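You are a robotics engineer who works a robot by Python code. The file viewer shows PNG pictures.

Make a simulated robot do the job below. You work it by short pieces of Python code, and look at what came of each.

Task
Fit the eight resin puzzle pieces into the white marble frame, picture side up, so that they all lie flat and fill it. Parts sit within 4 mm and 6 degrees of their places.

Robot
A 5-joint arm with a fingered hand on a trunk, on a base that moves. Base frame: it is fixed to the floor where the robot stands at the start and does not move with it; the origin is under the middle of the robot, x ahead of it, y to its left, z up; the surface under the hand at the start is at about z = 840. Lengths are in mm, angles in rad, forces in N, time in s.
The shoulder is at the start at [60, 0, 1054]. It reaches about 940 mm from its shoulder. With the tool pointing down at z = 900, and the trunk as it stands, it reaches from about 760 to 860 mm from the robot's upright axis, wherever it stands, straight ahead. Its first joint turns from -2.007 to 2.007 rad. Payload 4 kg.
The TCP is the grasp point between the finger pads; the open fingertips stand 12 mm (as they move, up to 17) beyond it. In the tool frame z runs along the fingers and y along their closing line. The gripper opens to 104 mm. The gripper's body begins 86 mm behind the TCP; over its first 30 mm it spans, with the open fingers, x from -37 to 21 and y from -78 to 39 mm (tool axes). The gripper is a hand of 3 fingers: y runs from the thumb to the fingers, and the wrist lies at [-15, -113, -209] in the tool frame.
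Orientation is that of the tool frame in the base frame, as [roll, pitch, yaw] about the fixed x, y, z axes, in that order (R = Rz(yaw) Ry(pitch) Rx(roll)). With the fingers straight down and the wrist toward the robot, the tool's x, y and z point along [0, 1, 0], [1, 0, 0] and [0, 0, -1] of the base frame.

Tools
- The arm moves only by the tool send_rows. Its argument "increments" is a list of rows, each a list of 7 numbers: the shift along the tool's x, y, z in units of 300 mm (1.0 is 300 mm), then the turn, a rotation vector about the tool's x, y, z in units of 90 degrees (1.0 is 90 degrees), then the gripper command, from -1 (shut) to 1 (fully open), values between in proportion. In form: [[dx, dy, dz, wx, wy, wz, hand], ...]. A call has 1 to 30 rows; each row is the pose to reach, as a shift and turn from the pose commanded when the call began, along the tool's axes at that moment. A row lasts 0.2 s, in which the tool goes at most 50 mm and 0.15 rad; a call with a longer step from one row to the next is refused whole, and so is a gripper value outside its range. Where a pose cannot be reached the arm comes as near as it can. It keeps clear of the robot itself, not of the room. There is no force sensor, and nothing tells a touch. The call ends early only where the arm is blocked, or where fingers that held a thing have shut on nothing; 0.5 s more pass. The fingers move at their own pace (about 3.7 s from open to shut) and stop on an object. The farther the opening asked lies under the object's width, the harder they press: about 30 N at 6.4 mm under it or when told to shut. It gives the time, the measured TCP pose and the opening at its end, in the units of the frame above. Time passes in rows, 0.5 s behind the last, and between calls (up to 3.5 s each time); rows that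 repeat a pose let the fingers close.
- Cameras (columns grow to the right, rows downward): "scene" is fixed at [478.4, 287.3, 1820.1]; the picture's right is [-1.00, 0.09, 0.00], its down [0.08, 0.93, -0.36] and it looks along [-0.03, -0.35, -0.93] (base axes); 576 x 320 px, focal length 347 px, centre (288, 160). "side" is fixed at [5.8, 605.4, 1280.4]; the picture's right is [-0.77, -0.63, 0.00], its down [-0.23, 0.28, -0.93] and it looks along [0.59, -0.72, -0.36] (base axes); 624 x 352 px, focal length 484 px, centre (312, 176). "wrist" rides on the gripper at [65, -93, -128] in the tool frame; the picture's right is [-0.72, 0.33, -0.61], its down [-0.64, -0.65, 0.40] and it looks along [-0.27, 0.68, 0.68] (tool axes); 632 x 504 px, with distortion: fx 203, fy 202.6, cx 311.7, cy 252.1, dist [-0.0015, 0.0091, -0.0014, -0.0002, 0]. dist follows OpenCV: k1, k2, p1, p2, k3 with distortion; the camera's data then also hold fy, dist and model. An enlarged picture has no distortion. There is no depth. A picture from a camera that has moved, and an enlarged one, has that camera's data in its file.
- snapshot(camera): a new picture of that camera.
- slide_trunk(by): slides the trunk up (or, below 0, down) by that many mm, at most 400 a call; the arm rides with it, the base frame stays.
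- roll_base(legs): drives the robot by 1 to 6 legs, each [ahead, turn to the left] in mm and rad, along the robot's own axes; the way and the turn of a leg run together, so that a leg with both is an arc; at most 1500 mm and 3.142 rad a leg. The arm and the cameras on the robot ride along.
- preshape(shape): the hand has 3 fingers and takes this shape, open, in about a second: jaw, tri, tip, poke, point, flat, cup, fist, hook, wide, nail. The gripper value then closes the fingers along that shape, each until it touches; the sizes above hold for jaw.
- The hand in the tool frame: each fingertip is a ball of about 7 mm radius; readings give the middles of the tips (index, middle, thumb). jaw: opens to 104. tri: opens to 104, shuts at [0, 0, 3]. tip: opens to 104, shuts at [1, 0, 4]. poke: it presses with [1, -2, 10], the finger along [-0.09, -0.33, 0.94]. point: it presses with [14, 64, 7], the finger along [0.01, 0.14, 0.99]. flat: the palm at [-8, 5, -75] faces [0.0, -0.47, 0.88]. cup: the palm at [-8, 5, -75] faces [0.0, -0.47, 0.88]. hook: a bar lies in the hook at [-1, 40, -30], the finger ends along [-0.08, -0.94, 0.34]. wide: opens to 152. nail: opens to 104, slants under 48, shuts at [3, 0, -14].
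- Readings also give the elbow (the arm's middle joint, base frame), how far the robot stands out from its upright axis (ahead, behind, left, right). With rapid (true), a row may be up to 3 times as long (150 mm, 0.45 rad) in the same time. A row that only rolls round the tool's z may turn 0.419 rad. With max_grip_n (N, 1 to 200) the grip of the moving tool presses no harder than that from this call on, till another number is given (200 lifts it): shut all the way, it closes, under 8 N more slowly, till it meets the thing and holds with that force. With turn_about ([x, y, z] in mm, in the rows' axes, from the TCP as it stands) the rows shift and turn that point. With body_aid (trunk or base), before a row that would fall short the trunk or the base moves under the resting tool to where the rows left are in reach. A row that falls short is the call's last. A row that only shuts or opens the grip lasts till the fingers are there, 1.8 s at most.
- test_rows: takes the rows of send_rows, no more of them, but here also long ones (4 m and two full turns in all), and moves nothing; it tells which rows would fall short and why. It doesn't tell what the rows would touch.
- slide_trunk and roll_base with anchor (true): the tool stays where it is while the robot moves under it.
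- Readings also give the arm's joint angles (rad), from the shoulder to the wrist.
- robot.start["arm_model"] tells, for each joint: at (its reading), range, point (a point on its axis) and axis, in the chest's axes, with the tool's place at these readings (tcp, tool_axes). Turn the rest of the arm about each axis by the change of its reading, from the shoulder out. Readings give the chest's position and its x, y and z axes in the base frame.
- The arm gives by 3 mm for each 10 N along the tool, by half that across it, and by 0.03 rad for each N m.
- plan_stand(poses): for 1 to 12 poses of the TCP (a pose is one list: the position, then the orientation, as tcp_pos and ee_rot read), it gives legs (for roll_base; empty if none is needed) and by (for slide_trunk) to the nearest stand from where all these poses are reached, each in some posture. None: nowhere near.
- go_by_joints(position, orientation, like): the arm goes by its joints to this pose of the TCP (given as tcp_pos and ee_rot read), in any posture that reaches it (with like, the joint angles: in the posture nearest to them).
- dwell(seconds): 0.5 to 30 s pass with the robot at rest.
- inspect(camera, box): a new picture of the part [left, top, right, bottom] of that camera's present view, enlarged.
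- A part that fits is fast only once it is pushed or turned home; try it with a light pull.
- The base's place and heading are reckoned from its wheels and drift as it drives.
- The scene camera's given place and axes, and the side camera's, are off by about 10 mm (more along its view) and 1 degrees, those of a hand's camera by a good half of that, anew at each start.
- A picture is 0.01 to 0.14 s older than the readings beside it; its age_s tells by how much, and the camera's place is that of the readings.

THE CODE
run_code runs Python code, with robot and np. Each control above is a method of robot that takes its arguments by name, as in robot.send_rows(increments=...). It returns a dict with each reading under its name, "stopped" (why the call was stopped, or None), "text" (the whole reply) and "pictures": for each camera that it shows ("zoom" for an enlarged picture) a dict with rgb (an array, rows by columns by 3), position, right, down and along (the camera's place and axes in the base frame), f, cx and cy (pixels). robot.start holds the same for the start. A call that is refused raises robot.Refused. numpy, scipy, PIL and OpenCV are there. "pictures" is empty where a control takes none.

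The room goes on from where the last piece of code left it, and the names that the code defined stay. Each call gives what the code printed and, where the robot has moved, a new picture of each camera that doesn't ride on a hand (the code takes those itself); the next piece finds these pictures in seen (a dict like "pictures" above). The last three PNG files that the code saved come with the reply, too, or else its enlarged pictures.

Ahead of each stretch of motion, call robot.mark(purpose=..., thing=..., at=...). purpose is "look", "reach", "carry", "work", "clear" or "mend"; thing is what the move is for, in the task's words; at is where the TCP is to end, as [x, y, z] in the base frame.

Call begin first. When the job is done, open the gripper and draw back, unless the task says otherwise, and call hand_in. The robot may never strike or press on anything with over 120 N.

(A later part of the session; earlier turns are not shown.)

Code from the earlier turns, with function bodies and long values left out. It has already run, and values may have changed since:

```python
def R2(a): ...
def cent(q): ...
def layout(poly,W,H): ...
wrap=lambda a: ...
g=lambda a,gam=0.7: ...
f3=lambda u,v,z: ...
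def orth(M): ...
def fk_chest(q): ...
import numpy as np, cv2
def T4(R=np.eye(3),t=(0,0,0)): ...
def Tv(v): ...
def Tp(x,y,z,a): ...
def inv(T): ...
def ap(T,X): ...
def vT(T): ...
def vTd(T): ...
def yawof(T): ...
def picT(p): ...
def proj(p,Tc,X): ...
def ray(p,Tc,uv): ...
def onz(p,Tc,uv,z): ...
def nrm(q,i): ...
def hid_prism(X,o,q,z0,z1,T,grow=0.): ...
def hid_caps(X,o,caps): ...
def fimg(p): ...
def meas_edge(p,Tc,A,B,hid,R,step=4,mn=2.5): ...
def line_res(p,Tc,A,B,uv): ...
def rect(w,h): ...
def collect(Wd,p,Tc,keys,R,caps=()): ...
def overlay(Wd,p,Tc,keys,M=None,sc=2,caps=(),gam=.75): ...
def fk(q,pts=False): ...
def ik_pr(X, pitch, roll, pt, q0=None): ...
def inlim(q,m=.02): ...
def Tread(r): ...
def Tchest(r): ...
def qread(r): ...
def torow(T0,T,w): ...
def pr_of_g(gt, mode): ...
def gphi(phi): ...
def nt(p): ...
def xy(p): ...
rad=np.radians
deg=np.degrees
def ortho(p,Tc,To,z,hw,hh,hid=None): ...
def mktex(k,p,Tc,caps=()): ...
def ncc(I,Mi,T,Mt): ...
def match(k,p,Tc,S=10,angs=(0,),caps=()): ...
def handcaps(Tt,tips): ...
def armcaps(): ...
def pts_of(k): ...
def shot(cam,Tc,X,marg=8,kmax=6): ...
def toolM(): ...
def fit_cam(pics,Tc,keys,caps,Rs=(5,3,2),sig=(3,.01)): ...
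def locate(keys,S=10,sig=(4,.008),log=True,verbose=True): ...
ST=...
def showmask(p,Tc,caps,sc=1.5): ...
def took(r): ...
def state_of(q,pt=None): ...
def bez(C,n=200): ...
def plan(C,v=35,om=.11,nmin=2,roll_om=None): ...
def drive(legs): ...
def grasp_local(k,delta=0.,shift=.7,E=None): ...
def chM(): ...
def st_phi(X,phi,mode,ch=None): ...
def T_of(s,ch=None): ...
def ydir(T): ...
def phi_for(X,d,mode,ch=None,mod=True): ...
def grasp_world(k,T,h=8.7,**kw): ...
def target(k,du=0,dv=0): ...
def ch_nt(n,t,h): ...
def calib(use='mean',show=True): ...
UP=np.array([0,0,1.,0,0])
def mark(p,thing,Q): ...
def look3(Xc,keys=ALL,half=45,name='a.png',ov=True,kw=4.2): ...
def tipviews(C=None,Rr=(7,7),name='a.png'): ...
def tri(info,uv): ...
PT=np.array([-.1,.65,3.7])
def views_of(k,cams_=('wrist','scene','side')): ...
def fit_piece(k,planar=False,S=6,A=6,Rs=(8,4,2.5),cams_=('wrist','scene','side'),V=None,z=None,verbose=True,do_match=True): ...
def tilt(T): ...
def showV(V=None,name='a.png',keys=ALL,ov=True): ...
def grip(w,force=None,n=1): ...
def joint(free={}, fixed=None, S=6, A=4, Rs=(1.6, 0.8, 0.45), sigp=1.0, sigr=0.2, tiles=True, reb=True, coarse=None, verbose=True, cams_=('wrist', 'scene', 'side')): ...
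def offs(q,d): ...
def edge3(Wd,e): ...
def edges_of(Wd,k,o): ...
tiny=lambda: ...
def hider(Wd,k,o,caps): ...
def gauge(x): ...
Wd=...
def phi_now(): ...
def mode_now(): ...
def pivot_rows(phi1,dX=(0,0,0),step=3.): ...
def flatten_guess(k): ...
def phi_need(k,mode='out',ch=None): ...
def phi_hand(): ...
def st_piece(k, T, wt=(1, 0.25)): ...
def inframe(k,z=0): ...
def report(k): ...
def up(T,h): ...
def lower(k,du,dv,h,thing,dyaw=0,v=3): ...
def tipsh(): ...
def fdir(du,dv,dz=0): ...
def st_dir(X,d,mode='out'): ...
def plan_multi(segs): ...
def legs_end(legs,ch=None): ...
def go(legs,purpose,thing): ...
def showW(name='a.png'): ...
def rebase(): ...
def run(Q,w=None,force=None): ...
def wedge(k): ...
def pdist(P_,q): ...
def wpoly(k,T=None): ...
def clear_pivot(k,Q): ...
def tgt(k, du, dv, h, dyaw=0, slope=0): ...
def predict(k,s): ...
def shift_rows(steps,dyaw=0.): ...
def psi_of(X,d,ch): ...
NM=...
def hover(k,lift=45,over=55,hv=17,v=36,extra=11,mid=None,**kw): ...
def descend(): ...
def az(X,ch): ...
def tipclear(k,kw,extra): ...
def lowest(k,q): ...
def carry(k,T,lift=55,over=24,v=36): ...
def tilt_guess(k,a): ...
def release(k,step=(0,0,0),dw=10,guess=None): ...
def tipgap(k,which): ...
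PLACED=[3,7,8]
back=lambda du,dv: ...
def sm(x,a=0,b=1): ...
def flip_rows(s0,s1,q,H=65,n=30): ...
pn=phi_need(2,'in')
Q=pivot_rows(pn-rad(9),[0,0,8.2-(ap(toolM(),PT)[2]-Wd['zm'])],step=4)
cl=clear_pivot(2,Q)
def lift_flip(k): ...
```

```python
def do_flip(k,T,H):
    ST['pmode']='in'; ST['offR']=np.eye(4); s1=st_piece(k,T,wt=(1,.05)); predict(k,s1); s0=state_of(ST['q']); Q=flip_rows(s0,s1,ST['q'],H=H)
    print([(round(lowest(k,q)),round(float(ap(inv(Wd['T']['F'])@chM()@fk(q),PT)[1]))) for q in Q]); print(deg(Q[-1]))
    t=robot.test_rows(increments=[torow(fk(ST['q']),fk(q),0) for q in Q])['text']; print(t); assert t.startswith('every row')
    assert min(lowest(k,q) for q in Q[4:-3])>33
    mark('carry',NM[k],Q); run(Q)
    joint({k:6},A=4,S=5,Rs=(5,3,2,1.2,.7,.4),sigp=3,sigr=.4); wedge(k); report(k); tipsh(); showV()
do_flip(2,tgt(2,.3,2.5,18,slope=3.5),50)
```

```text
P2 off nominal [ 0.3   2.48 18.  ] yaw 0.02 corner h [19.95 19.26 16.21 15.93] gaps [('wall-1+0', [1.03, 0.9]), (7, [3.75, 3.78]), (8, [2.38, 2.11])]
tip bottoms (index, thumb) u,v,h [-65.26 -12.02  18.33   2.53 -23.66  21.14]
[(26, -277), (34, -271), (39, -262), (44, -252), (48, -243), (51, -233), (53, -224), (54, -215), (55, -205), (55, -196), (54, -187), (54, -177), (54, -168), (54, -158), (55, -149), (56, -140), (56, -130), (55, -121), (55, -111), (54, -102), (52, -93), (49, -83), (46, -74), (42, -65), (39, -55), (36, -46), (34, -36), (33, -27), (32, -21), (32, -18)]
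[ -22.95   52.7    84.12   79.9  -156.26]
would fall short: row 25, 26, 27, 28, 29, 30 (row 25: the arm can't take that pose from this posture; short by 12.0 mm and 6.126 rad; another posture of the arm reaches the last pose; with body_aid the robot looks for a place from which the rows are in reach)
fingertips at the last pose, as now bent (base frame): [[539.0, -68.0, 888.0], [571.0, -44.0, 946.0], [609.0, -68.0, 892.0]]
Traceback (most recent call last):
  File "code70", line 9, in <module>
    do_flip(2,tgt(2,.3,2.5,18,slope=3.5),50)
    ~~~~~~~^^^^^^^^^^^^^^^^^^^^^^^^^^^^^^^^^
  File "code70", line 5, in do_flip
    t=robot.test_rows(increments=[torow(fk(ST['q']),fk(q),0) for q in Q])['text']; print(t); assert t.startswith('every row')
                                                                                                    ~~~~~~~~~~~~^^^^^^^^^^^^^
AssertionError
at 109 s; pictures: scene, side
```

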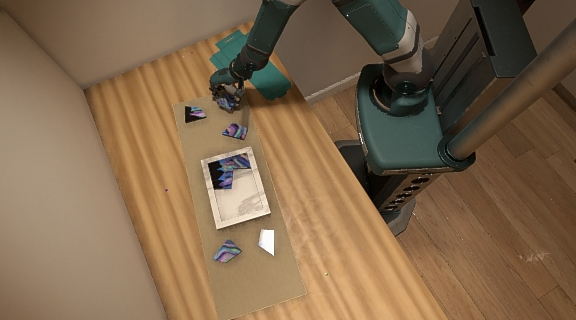

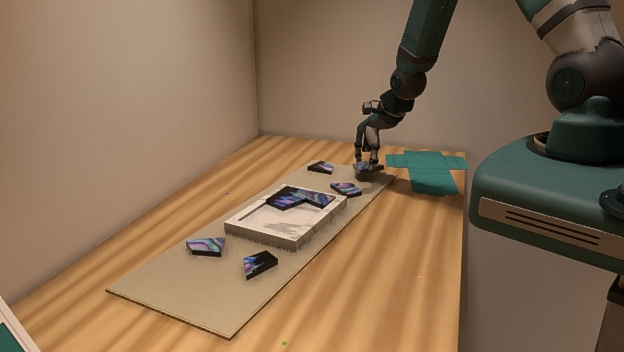

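```python
def rows_of(Q,W):
    T0=fk(ST['q']); R_=[]; prev=np.zeros(3)
    for q,w in zip(Q,np.broadcast_to(W,len(Q))):
        r=torow(T0,fk(q),w); v=np.array(r[3:6]); n=np.linalg.norm(v)
        if n>1 and np.linalg.norm(v*(n-4)/n-prev)<np.linalg.norm(v-prev): v=v*(n-4)/n
        prev=v; R_.append([float(a) for a in (*r[:3],*v,r[6])])
    return R_
def _run(Q,w=None,force=None):
    w=ST['w'] if w is None else w; W=np.broadcast_to(w,len(Q))
    for i in range(0,len(Q),30):
        kw={} if force is None else dict(max_grip_n=force)
        r=robot.send_rows(increments=rows_of(Q[i:i+30],W[i:i+30]),**kw)
        ST['q']=Q[i:i+30][-1].copy(); ST['w']=W[i:i+30][-1]; ST['cmd']=ST['ch']@fk(ST['q']); took(r)
        print('  rows',len(Q[i:i+30]),'read-cmd',np.array(r['tcp_pos'])-ST['cmd'][:3,3],'dq',deg(qread(r)-ST['q']),'chest z',r['chest position'][2])
        if r['stopped'] or 'short' in r['text']: print(r['text']); raise RuntimeError('stopped')
    return r
def do_flip(k,T,H):
    ST['pmode']='in'; ST['offR']=np.eye(4); s1=st_piece(k,T,wt=(1,.05)); predict(k,s1); s0=state_of(ST['q']); Q=flip_rows(s0,s1,ST['q'],H=H); print(deg(Q[-1]),[round(lowest(k,q)) for q in Q])
    t=robot.test_rows(increments=rows_of(Q,0))['text']; print(t); assert t.startswith('every row')
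    assert min(lowest(k,q) for q in Q[4:])>32
    mark('carry',NM[k],Q); run(Q)
    joint({k:6},A=4,S=5,Rs=(5,3,2,1.2,.7,.4),sigp=3,sigr=.4,coarse=[7,8]); wedge(k); report(k); tipsh(); showV()
do_flip(2,tgt(2,.3,2.5,20,slope=3.5),50)
```

```text
P2 off nominal [ 0.3   2.48 20.  ] yaw 0.02 corner h [21.95 21.26 18.21 17.93] gaps [('wall-1+0', [1.03, 0.9]), (7, [3.75, 3.78]), (8, [2.38, 2.11])]
tip bottoms (index, thumb) u,v,h [-65.26 -12.02  20.33   2.53 -23.66  23.14]
[ -22.95   52.47   84.17   80.07 -156.26] [26, 34, 39, 44, 48, 51, 53, 54, 55, 55, 54, 54, 54, 54, 55, 56, 56, 55, 55, 54, 52, 49, 46, 43, 40, 37, 35, 34, 34, 34]
every row is in reach
fingertips at the last pose, as now bent (base frame): [[539.0, -68.0, 890.0], [571.0, -44.0, 948.0], [609.0, -68.0, 894.0]]
t 115.8 stopped None tcp [572.0, -66.8, 896.1] w 55.0 tips [[0.4, 33.6, 4.0], [-9.0, -2.5, -57.4], [-0.2, -36.6, 3.4]]
  rows 30 read-cmd [ 2.62 -0.1   1.61] dq [ 0.03  0.13 -0.58  0.43  0.07] chest z 1153.8
 m 7 0.95 -1.5 -1.5; m 8 0.53 0.0 -2.5; m 2 wrist 0.62 0.0 0.0 2.0;
 hand err [ 1.28 -1.29 -1.28] [-0.09 -0.29 -0.39] sd [0.06 0.07 0.1 ] {'wrist': (1821, 0.31), 'scene': (38, 0.15), 'side': (127, 0.08)}
 piece 2 vs expected [ 1.71 -1.32 -0.47] 0.74 h 35.53 tilt [0.43 4.11] sd [0.19 0.08 0.16 0.21 0.16 0.1 ]
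 pinch in piece [4.19 2.83 8.49] phi in hand -13.61
contact line toward wide end of COM 0.21 height 8.49 along 1.62 off bisector -1.8
P2 off nominal [ 1.72  0.85 19.53] yaw 0.77 corner h [21.48 21.34 17.65 16.94] gaps [('wall-1+0', [2.69, 2.13]), (7, [2.9, 2.24]), (8, [1.01, -0.05])]
tip bottoms (index, thumb) u,v,h [-64.85 -13.2   18.85   4.12 -25.52  22.07]
at 116 s; pictures: scene, side, a.png
```

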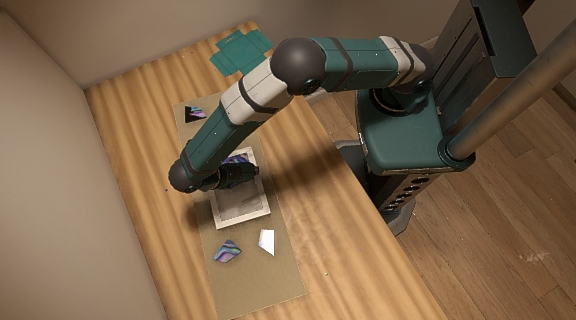

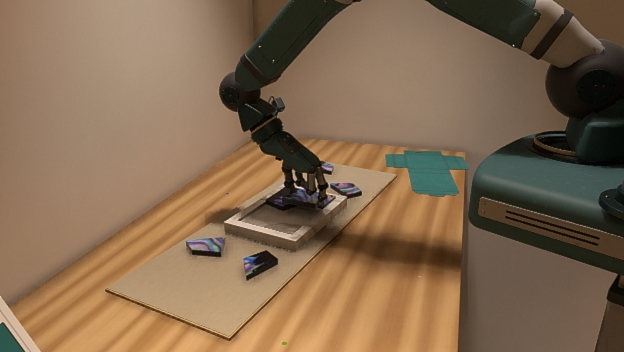

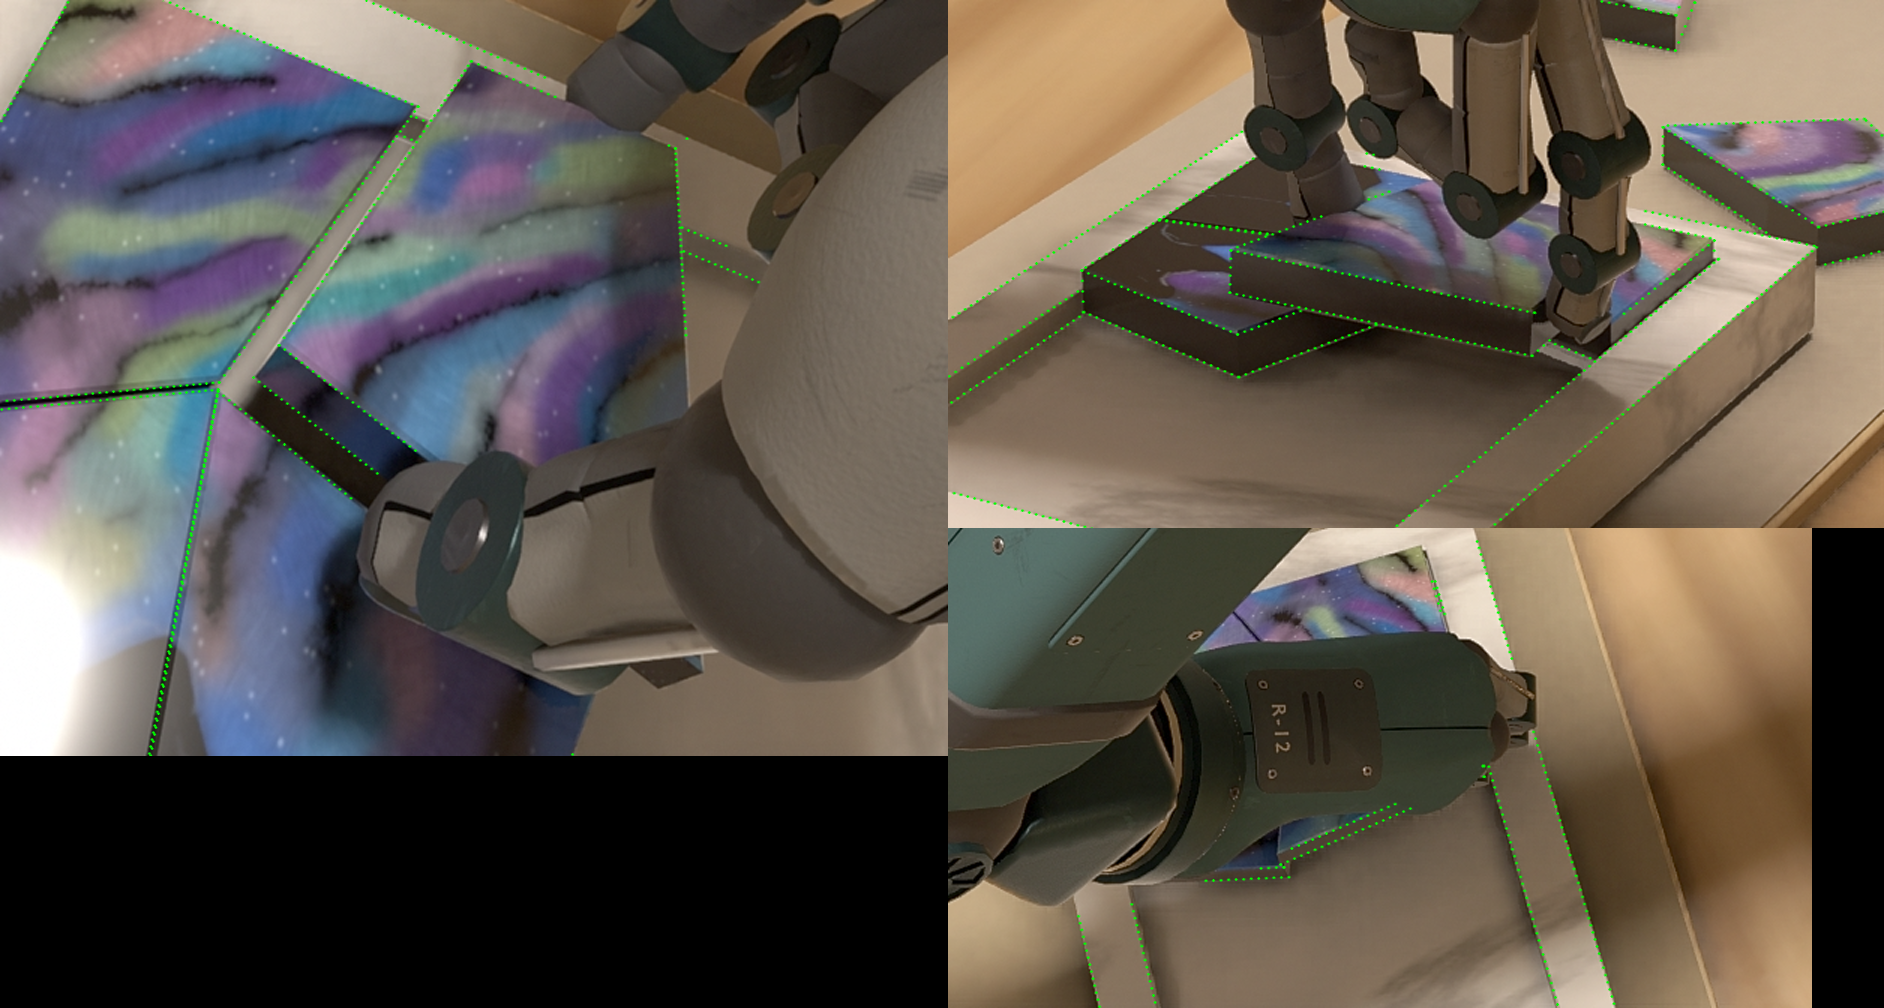

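```python
def settle(k,du,dv,dz,dyaw=0):
    n=max(2,int(np.ceil(abs(dz)/3.5))); Q=shift_rows([(du,dv,dz*(i+.7)/(n-.3)) for i in range(n)],dyaw); mark('carry',NM[k],Q); run(Q)
    joint({k:6},A=2,S=3,Rs=(2,1.2,.7,.4)); wedge(k); report(k); tipsh(); showV()
settle(2,-1.1,-.2,-10.8,-.5)
```

```text
t 116.9 stopped None tcp [569.6, -67.6, 885.2] w 55.3 tips [[-0.2, 33.0, 4.0], [-9.0, -2.5, -57.4], [-0.2, -36.7, 2.5]]
  rows 4 read-cmd [ 1.26 -0.5   1.51] dq [ 0.01 -0.04 -0.35  0.35  0.23] chest z 1153.9
 m 2 wrist 0.65 -0.5 0.5 1.0;
 hand err [-0.9  -0.1   0.34] [-0.16 -0.11 -0.07] sd [0.05 0.05 0.11] {'wrist': (1738, 0.32), 'scene': (32, 0.19), 'side': (126, 0.1)}
 piece 2 vs expected [-0.8  -0.27  0.17] -0.29 h 24.87 tilt [0.82 3.96] sd [0.19 0.08 0.15 0.2  0.15 0.11]
 pinch in piece [4.29 2.73 8.68] phi in hand -13.68
contact line toward wide end of COM 0.34 height 8.68 along 1.68 off bisector -1.5
P2 off nominal [-0.27  0.47  8.87] yaw 0.01 corner h [10.53 10.8   7.21  6.3 ] gaps [('wall-1+0', [0.47, 0.37]), (7, [1.67, 1.68]), (8, [2.25, 2.01])]
tip bottoms (index, thumb) u,v,h [-66.94 -12.98   8.5    2.22 -25.99  11.5 ]
at 117 s; pictures: scene, side, a.png
```

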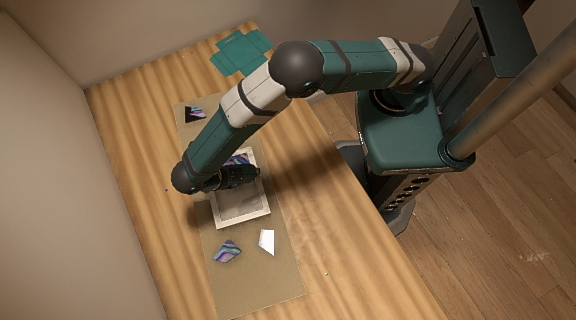

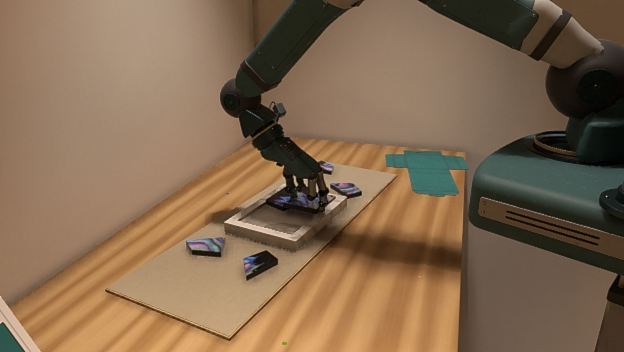

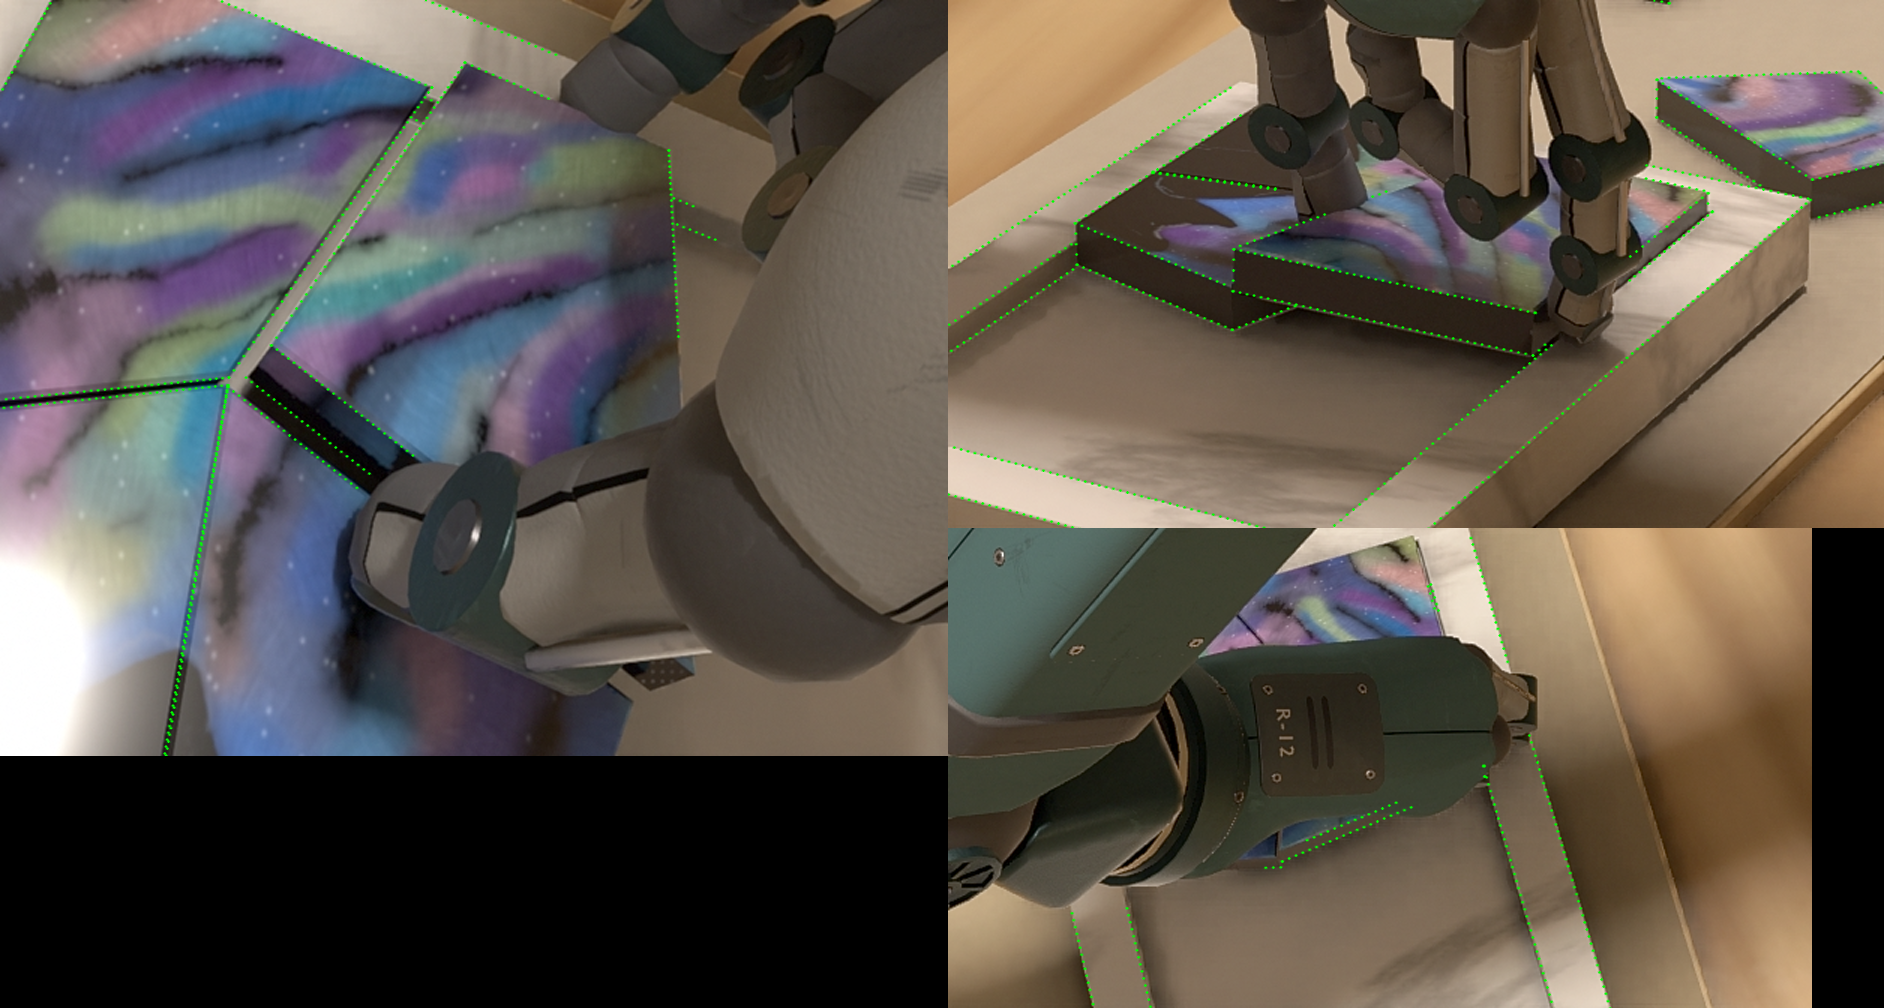

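```python
settle(2,1.1,-.7,-.5)
```

```text
t 117.5 stopped None tcp [571.7, -67.6, 885.2] w 55.0 tips [[0.1, 34.4, 4.5], [-9.0, -2.5, -57.4], [1.1, -35.5, 2.5]]
  rows 2 read-cmd [ 2.13 -0.04  2.01] dq [-0.04 -0.01 -0.33  0.3   0.11] chest z 1153.9
 m 2 wrist 0.63 0.0 0.5 1.0;
 hand err [0.02 0.2  0.33] [-0.1  -0.15  0.09] sd [0.05 0.05 0.11] {'wrist': (1761, 0.38), 'scene': (34, 0.19), 'side': (127, 0.22)}
 piece 2 vs expected [-0.18  0.08  0.42] -0.1 h 24.78 tilt [0.77 4.1 ] sd [0.16 0.08 0.14 0.18 0.13 0.11]
 pinch in piece [4.1  2.56 8.6 ] phi in hand -13.67
contact line toward wide end of COM 0.43 height 8.60 along 1.44 off bisector -1.3
P2 off nominal [ 0.66 -0.11  8.78] yaw -0.20 corner h [10.55 10.73  7.02  6.13] gaps [('wall-1+0', [1.34, 1.36]), (7, [1.28, 1.47]), (8, [1.06, 1.03])]
tip bottoms (index, thumb) u,v,h [-65.63 -13.5    8.31   3.23 -26.48  11.36]
at 118 s; pictures: scene, side, a.png
```

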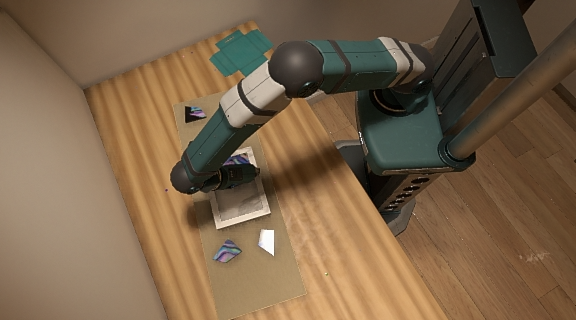

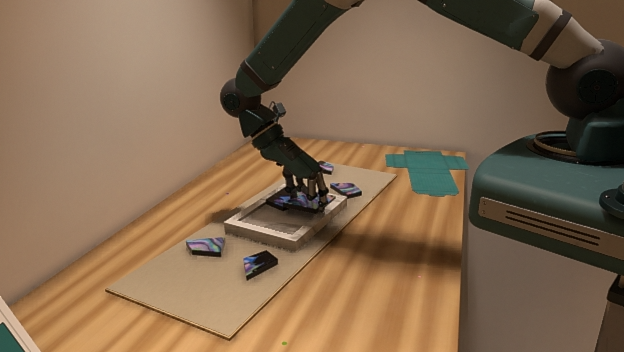

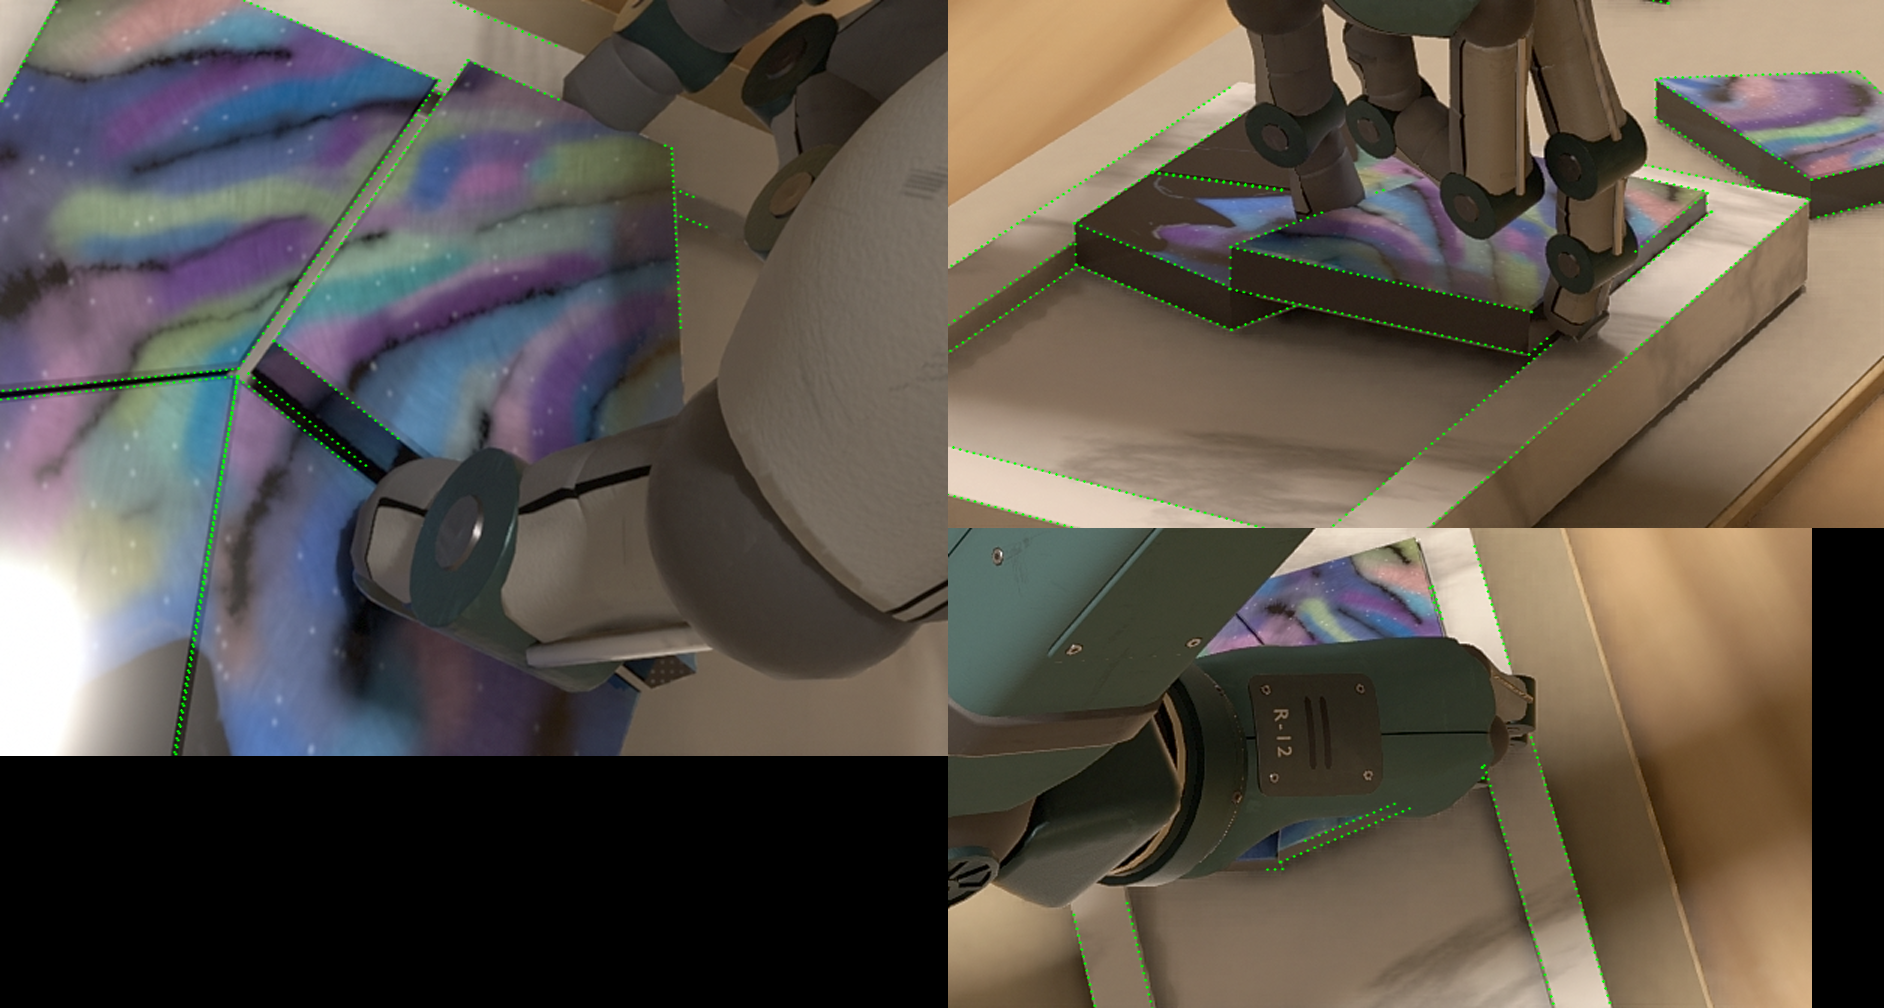

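```python
def letgo(k,dw=10):
    w=ST['r']['gripper_width']+dw; mark('clear',NM[k],[ST['q']]); grip(w)
    ST['held']=None; T=Wd['T'][k]; Wd['T'][k]=Tp(*T[:2,3],Wd['zm']+16,yawof(T))
    joint({k:6},A=3,S=4,Rs=(3,2,1.2,.7,.4)); report(k); tipsh(); showV()
letgo(2)
```

```text
t 118.6 stopped None tcp [572.0, -67.6, 884.8] w 67.1 tips [[-0.3, 37.6, 4.4], [-9.0, -2.5, -57.4], [1.4, -41.3, 2.7]]
  rows 1 read-cmd [ 2.43 -0.04  1.61] dq [-0.04 -0.01 -0.33  0.3   0.11] chest z 1153.8
 m 2 wrist 0.67 1.5 0.0 1.0;
 hand err [ 0.23  0.07 -0.53] [-0.12 -0.18 -0.  ] sd [0.05 0.05 0.11] {'wrist': (1769, 0.38), 'scene': (47, 0.25), 'side': (129, 0.19)}
 piece 2 vs expected [-1.11  0.7  -0.14] 0.2 h 15.86 tilt [-0.02  0.38] sd [0.09 0.08 0.08 0.12 0.1  0.12]
P2 off nominal [-0.29  0.8  -0.14] yaw -0.00 corner h [ 0.08  0.   -0.33 -0.36] gaps [('wall-1+0', [0.38, 0.26]), (7, [1.97, 2.01]), (8, [2.32, 2.08])]
tip bottoms (index, thumb) u,v,h [-71.33 -12.35   7.47   9.4  -27.6   11.13]
at 119 s; pictures: scene, side, a.png
```

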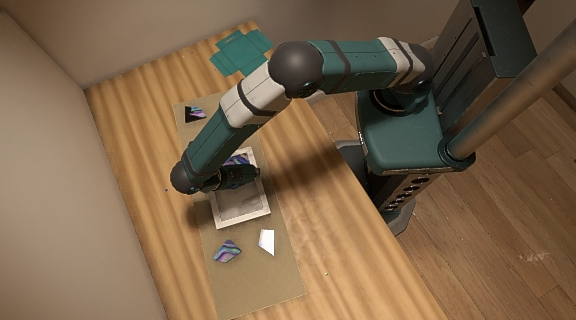

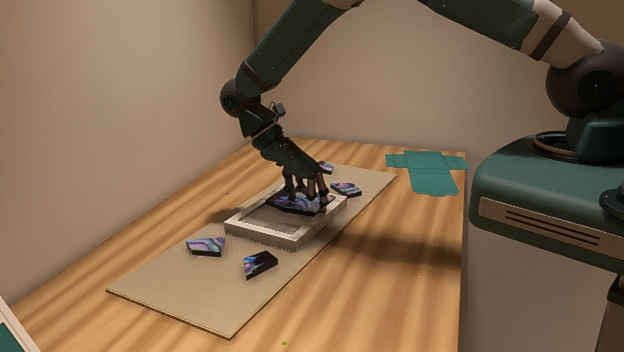

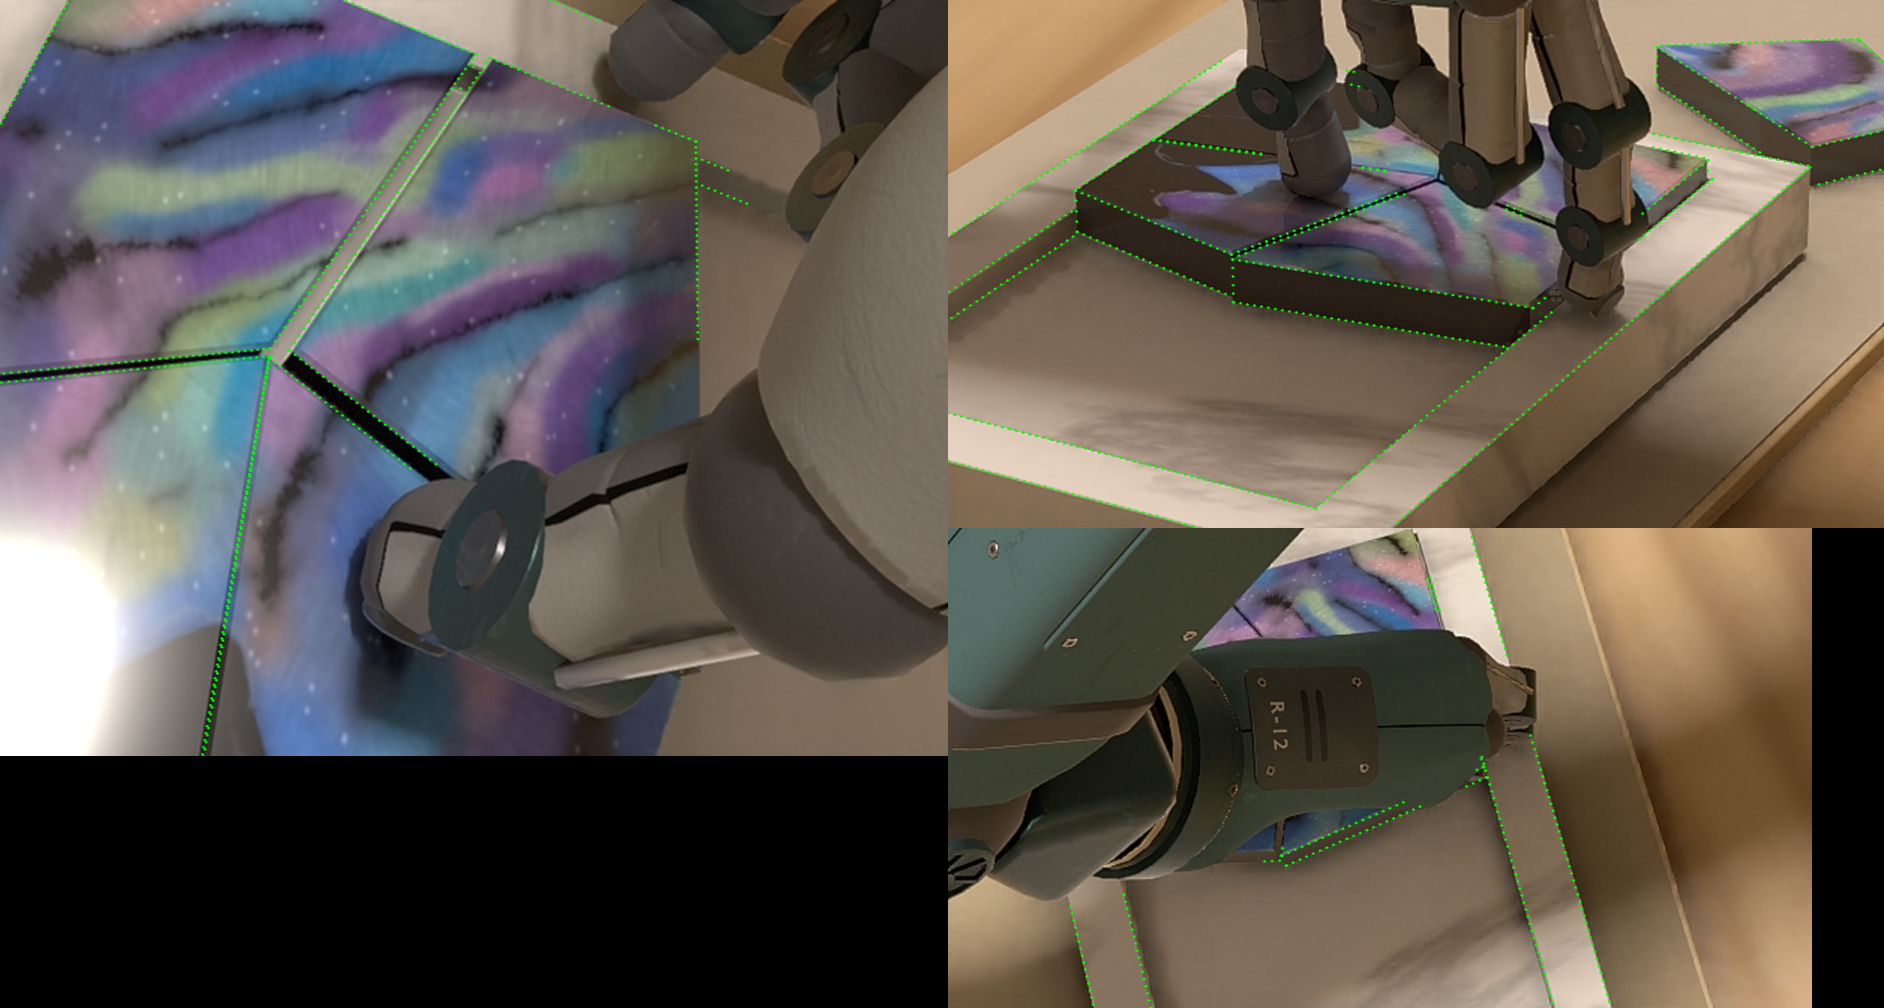

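```python
def done(k):
    PLACED.append(k); T=Wd['T'][k]; Wd['T'][k]=Tp(*T[:2,3],Wd['zm']+16,yawof(T))
done(2)
def tiplow(q): return float(ap(chM()@fk(q),[[0,44,4],[0,-44,3],[-10,19,-30]])[:,2].min()-9-Wd['zm'])
def unflip_to(k,extra=10,n=22,H=78,**kw):
    ST['pmode']='out'; Xg,d,w,mg=grasp_world(k,Wd['T'][k],**kw); ST['gr']=(k,kw); sg=st_dir(Xg,d); print('phi',deg(phi_for(Xg,d,'out')),w,mg)
    s0=state_of(ST['q']); Q0=[ik_pr((s0+UP*h)[:3],s0[3],s0[4],PT,ST['q']) for h in (4,12)]
    while True:
        try: Q=Q0+flip_rows(s0+UP*12,sg+UP*22,Q0[-1],H=H-22,n=n); break
        except AssertionError:
            n+=1; assert n<29
    print([round(tiplow(q)) for q in Q]); t=robot.test_rows(increments=rows_of(Q,60))['text']; assert t.startswith('every row'),t
    mark('reach',NM[k],Q); run(Q,np.r_[[ST['w']]*3,[w+extra]*(len(Q)-3)])
    joint({k:3},S=6,A=2,sigp=3,sigr=.4,Rs=(4,3,2,1.2,.7,.4),coarse=[k]); showV()
unflip_to(5,n=18,shift=1.3,h=8.1)
```

```text
phi 16.445163326714184 58.81391313607598 13.505147630312395
[25, 33, 44, 51, 54, 56, 57, 56, 54, 52, 51, 51, 51, 53, 54, 51, 45, 38, 32, 26, 22, 21]
t 124.2 stopped None tcp [625.9, 139.6, 880.1] w 72.5 tips [[-0.5, 41.2, 3.9], [-8.5, -4.2, -47.9], [0.0, -42.2, 2.4]]
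  rows 22 read-cmd [ 2.77  0.28 -0.58] dq [ 0.04  0.3  -0.46  0.19 -0.46] chest z 1153.8
 m 5 0.48 3.5 2.0;Traceback (most recent call last):
  File "code75", line 16, in <module>
    unflip_to(5,n=18,shift=1.3,h=8.1)
    ~~~~~~~~~^^^^^^^^^^^^^^^^^^^^^^^^
  File "code75", line 15, in unflip_to
    joint({k:3},S=6,A=2,sigp=3,sigr=.4,Rs=(4,3,2,1.2,.7,.4),coarse=[k]); showV()
    ~~~~~^^^^^^^^^^^^^^^^^^^^^^^^^^^^^^^^^^^^^^^^^^^^^^^^^^^^^^^^^^^^^^
ValueError: max() iterable argument is empty
at 124 s; pictures: scene, side, 762_zoom.png
```

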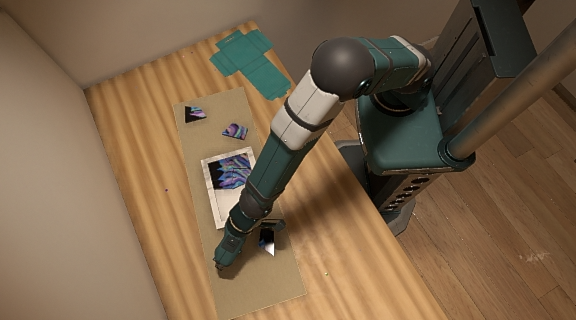

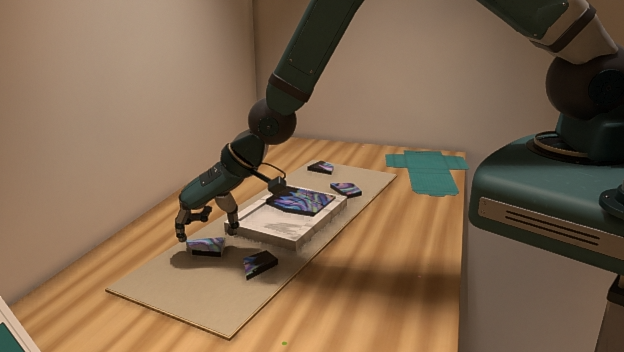

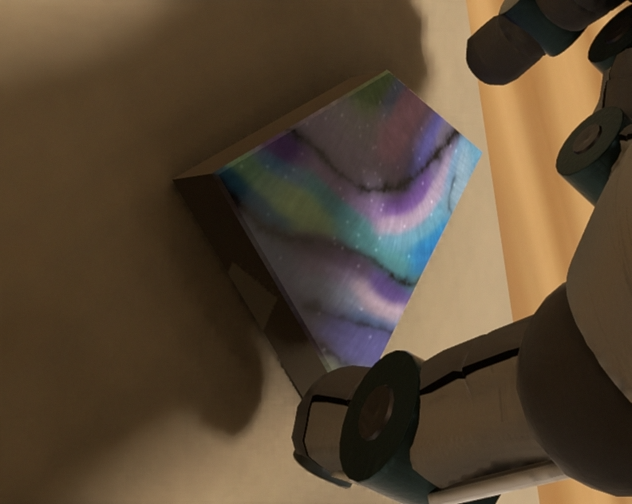

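```python
s=open('jt.py').read().replace("if c>.6: D.append","if c>.4: D.append"); open('jt.py','w').write(s); exec(s)
joint({5:3},S=0,sigp=3,sigr=.4,Rs=(4,3,2,1.2,.7,.4),coarse=[5]); showV(); print(tipclear(5,ST['gr'][1],10))
```

```text
m 5 0.48 3.5 2.0;
 hand err [-0.48 -1.56 -2.62] [-0.1  -0.2   0.49] sd [0.05 0.07 0.09] {'wrist': (1339, 0.27), 'scene': (10, 0.22), 'side': (216, 0.14)}
 piece 5 vs expected [-0.   -0.07  0.  ] -0.01 h 0.00 tilt [0. 0.] sd [0.08 0.07 0.07]
(np.float64(25.938447721451126), np.float64(58.81391313607595))
at 124 s; pictures: a.png
```

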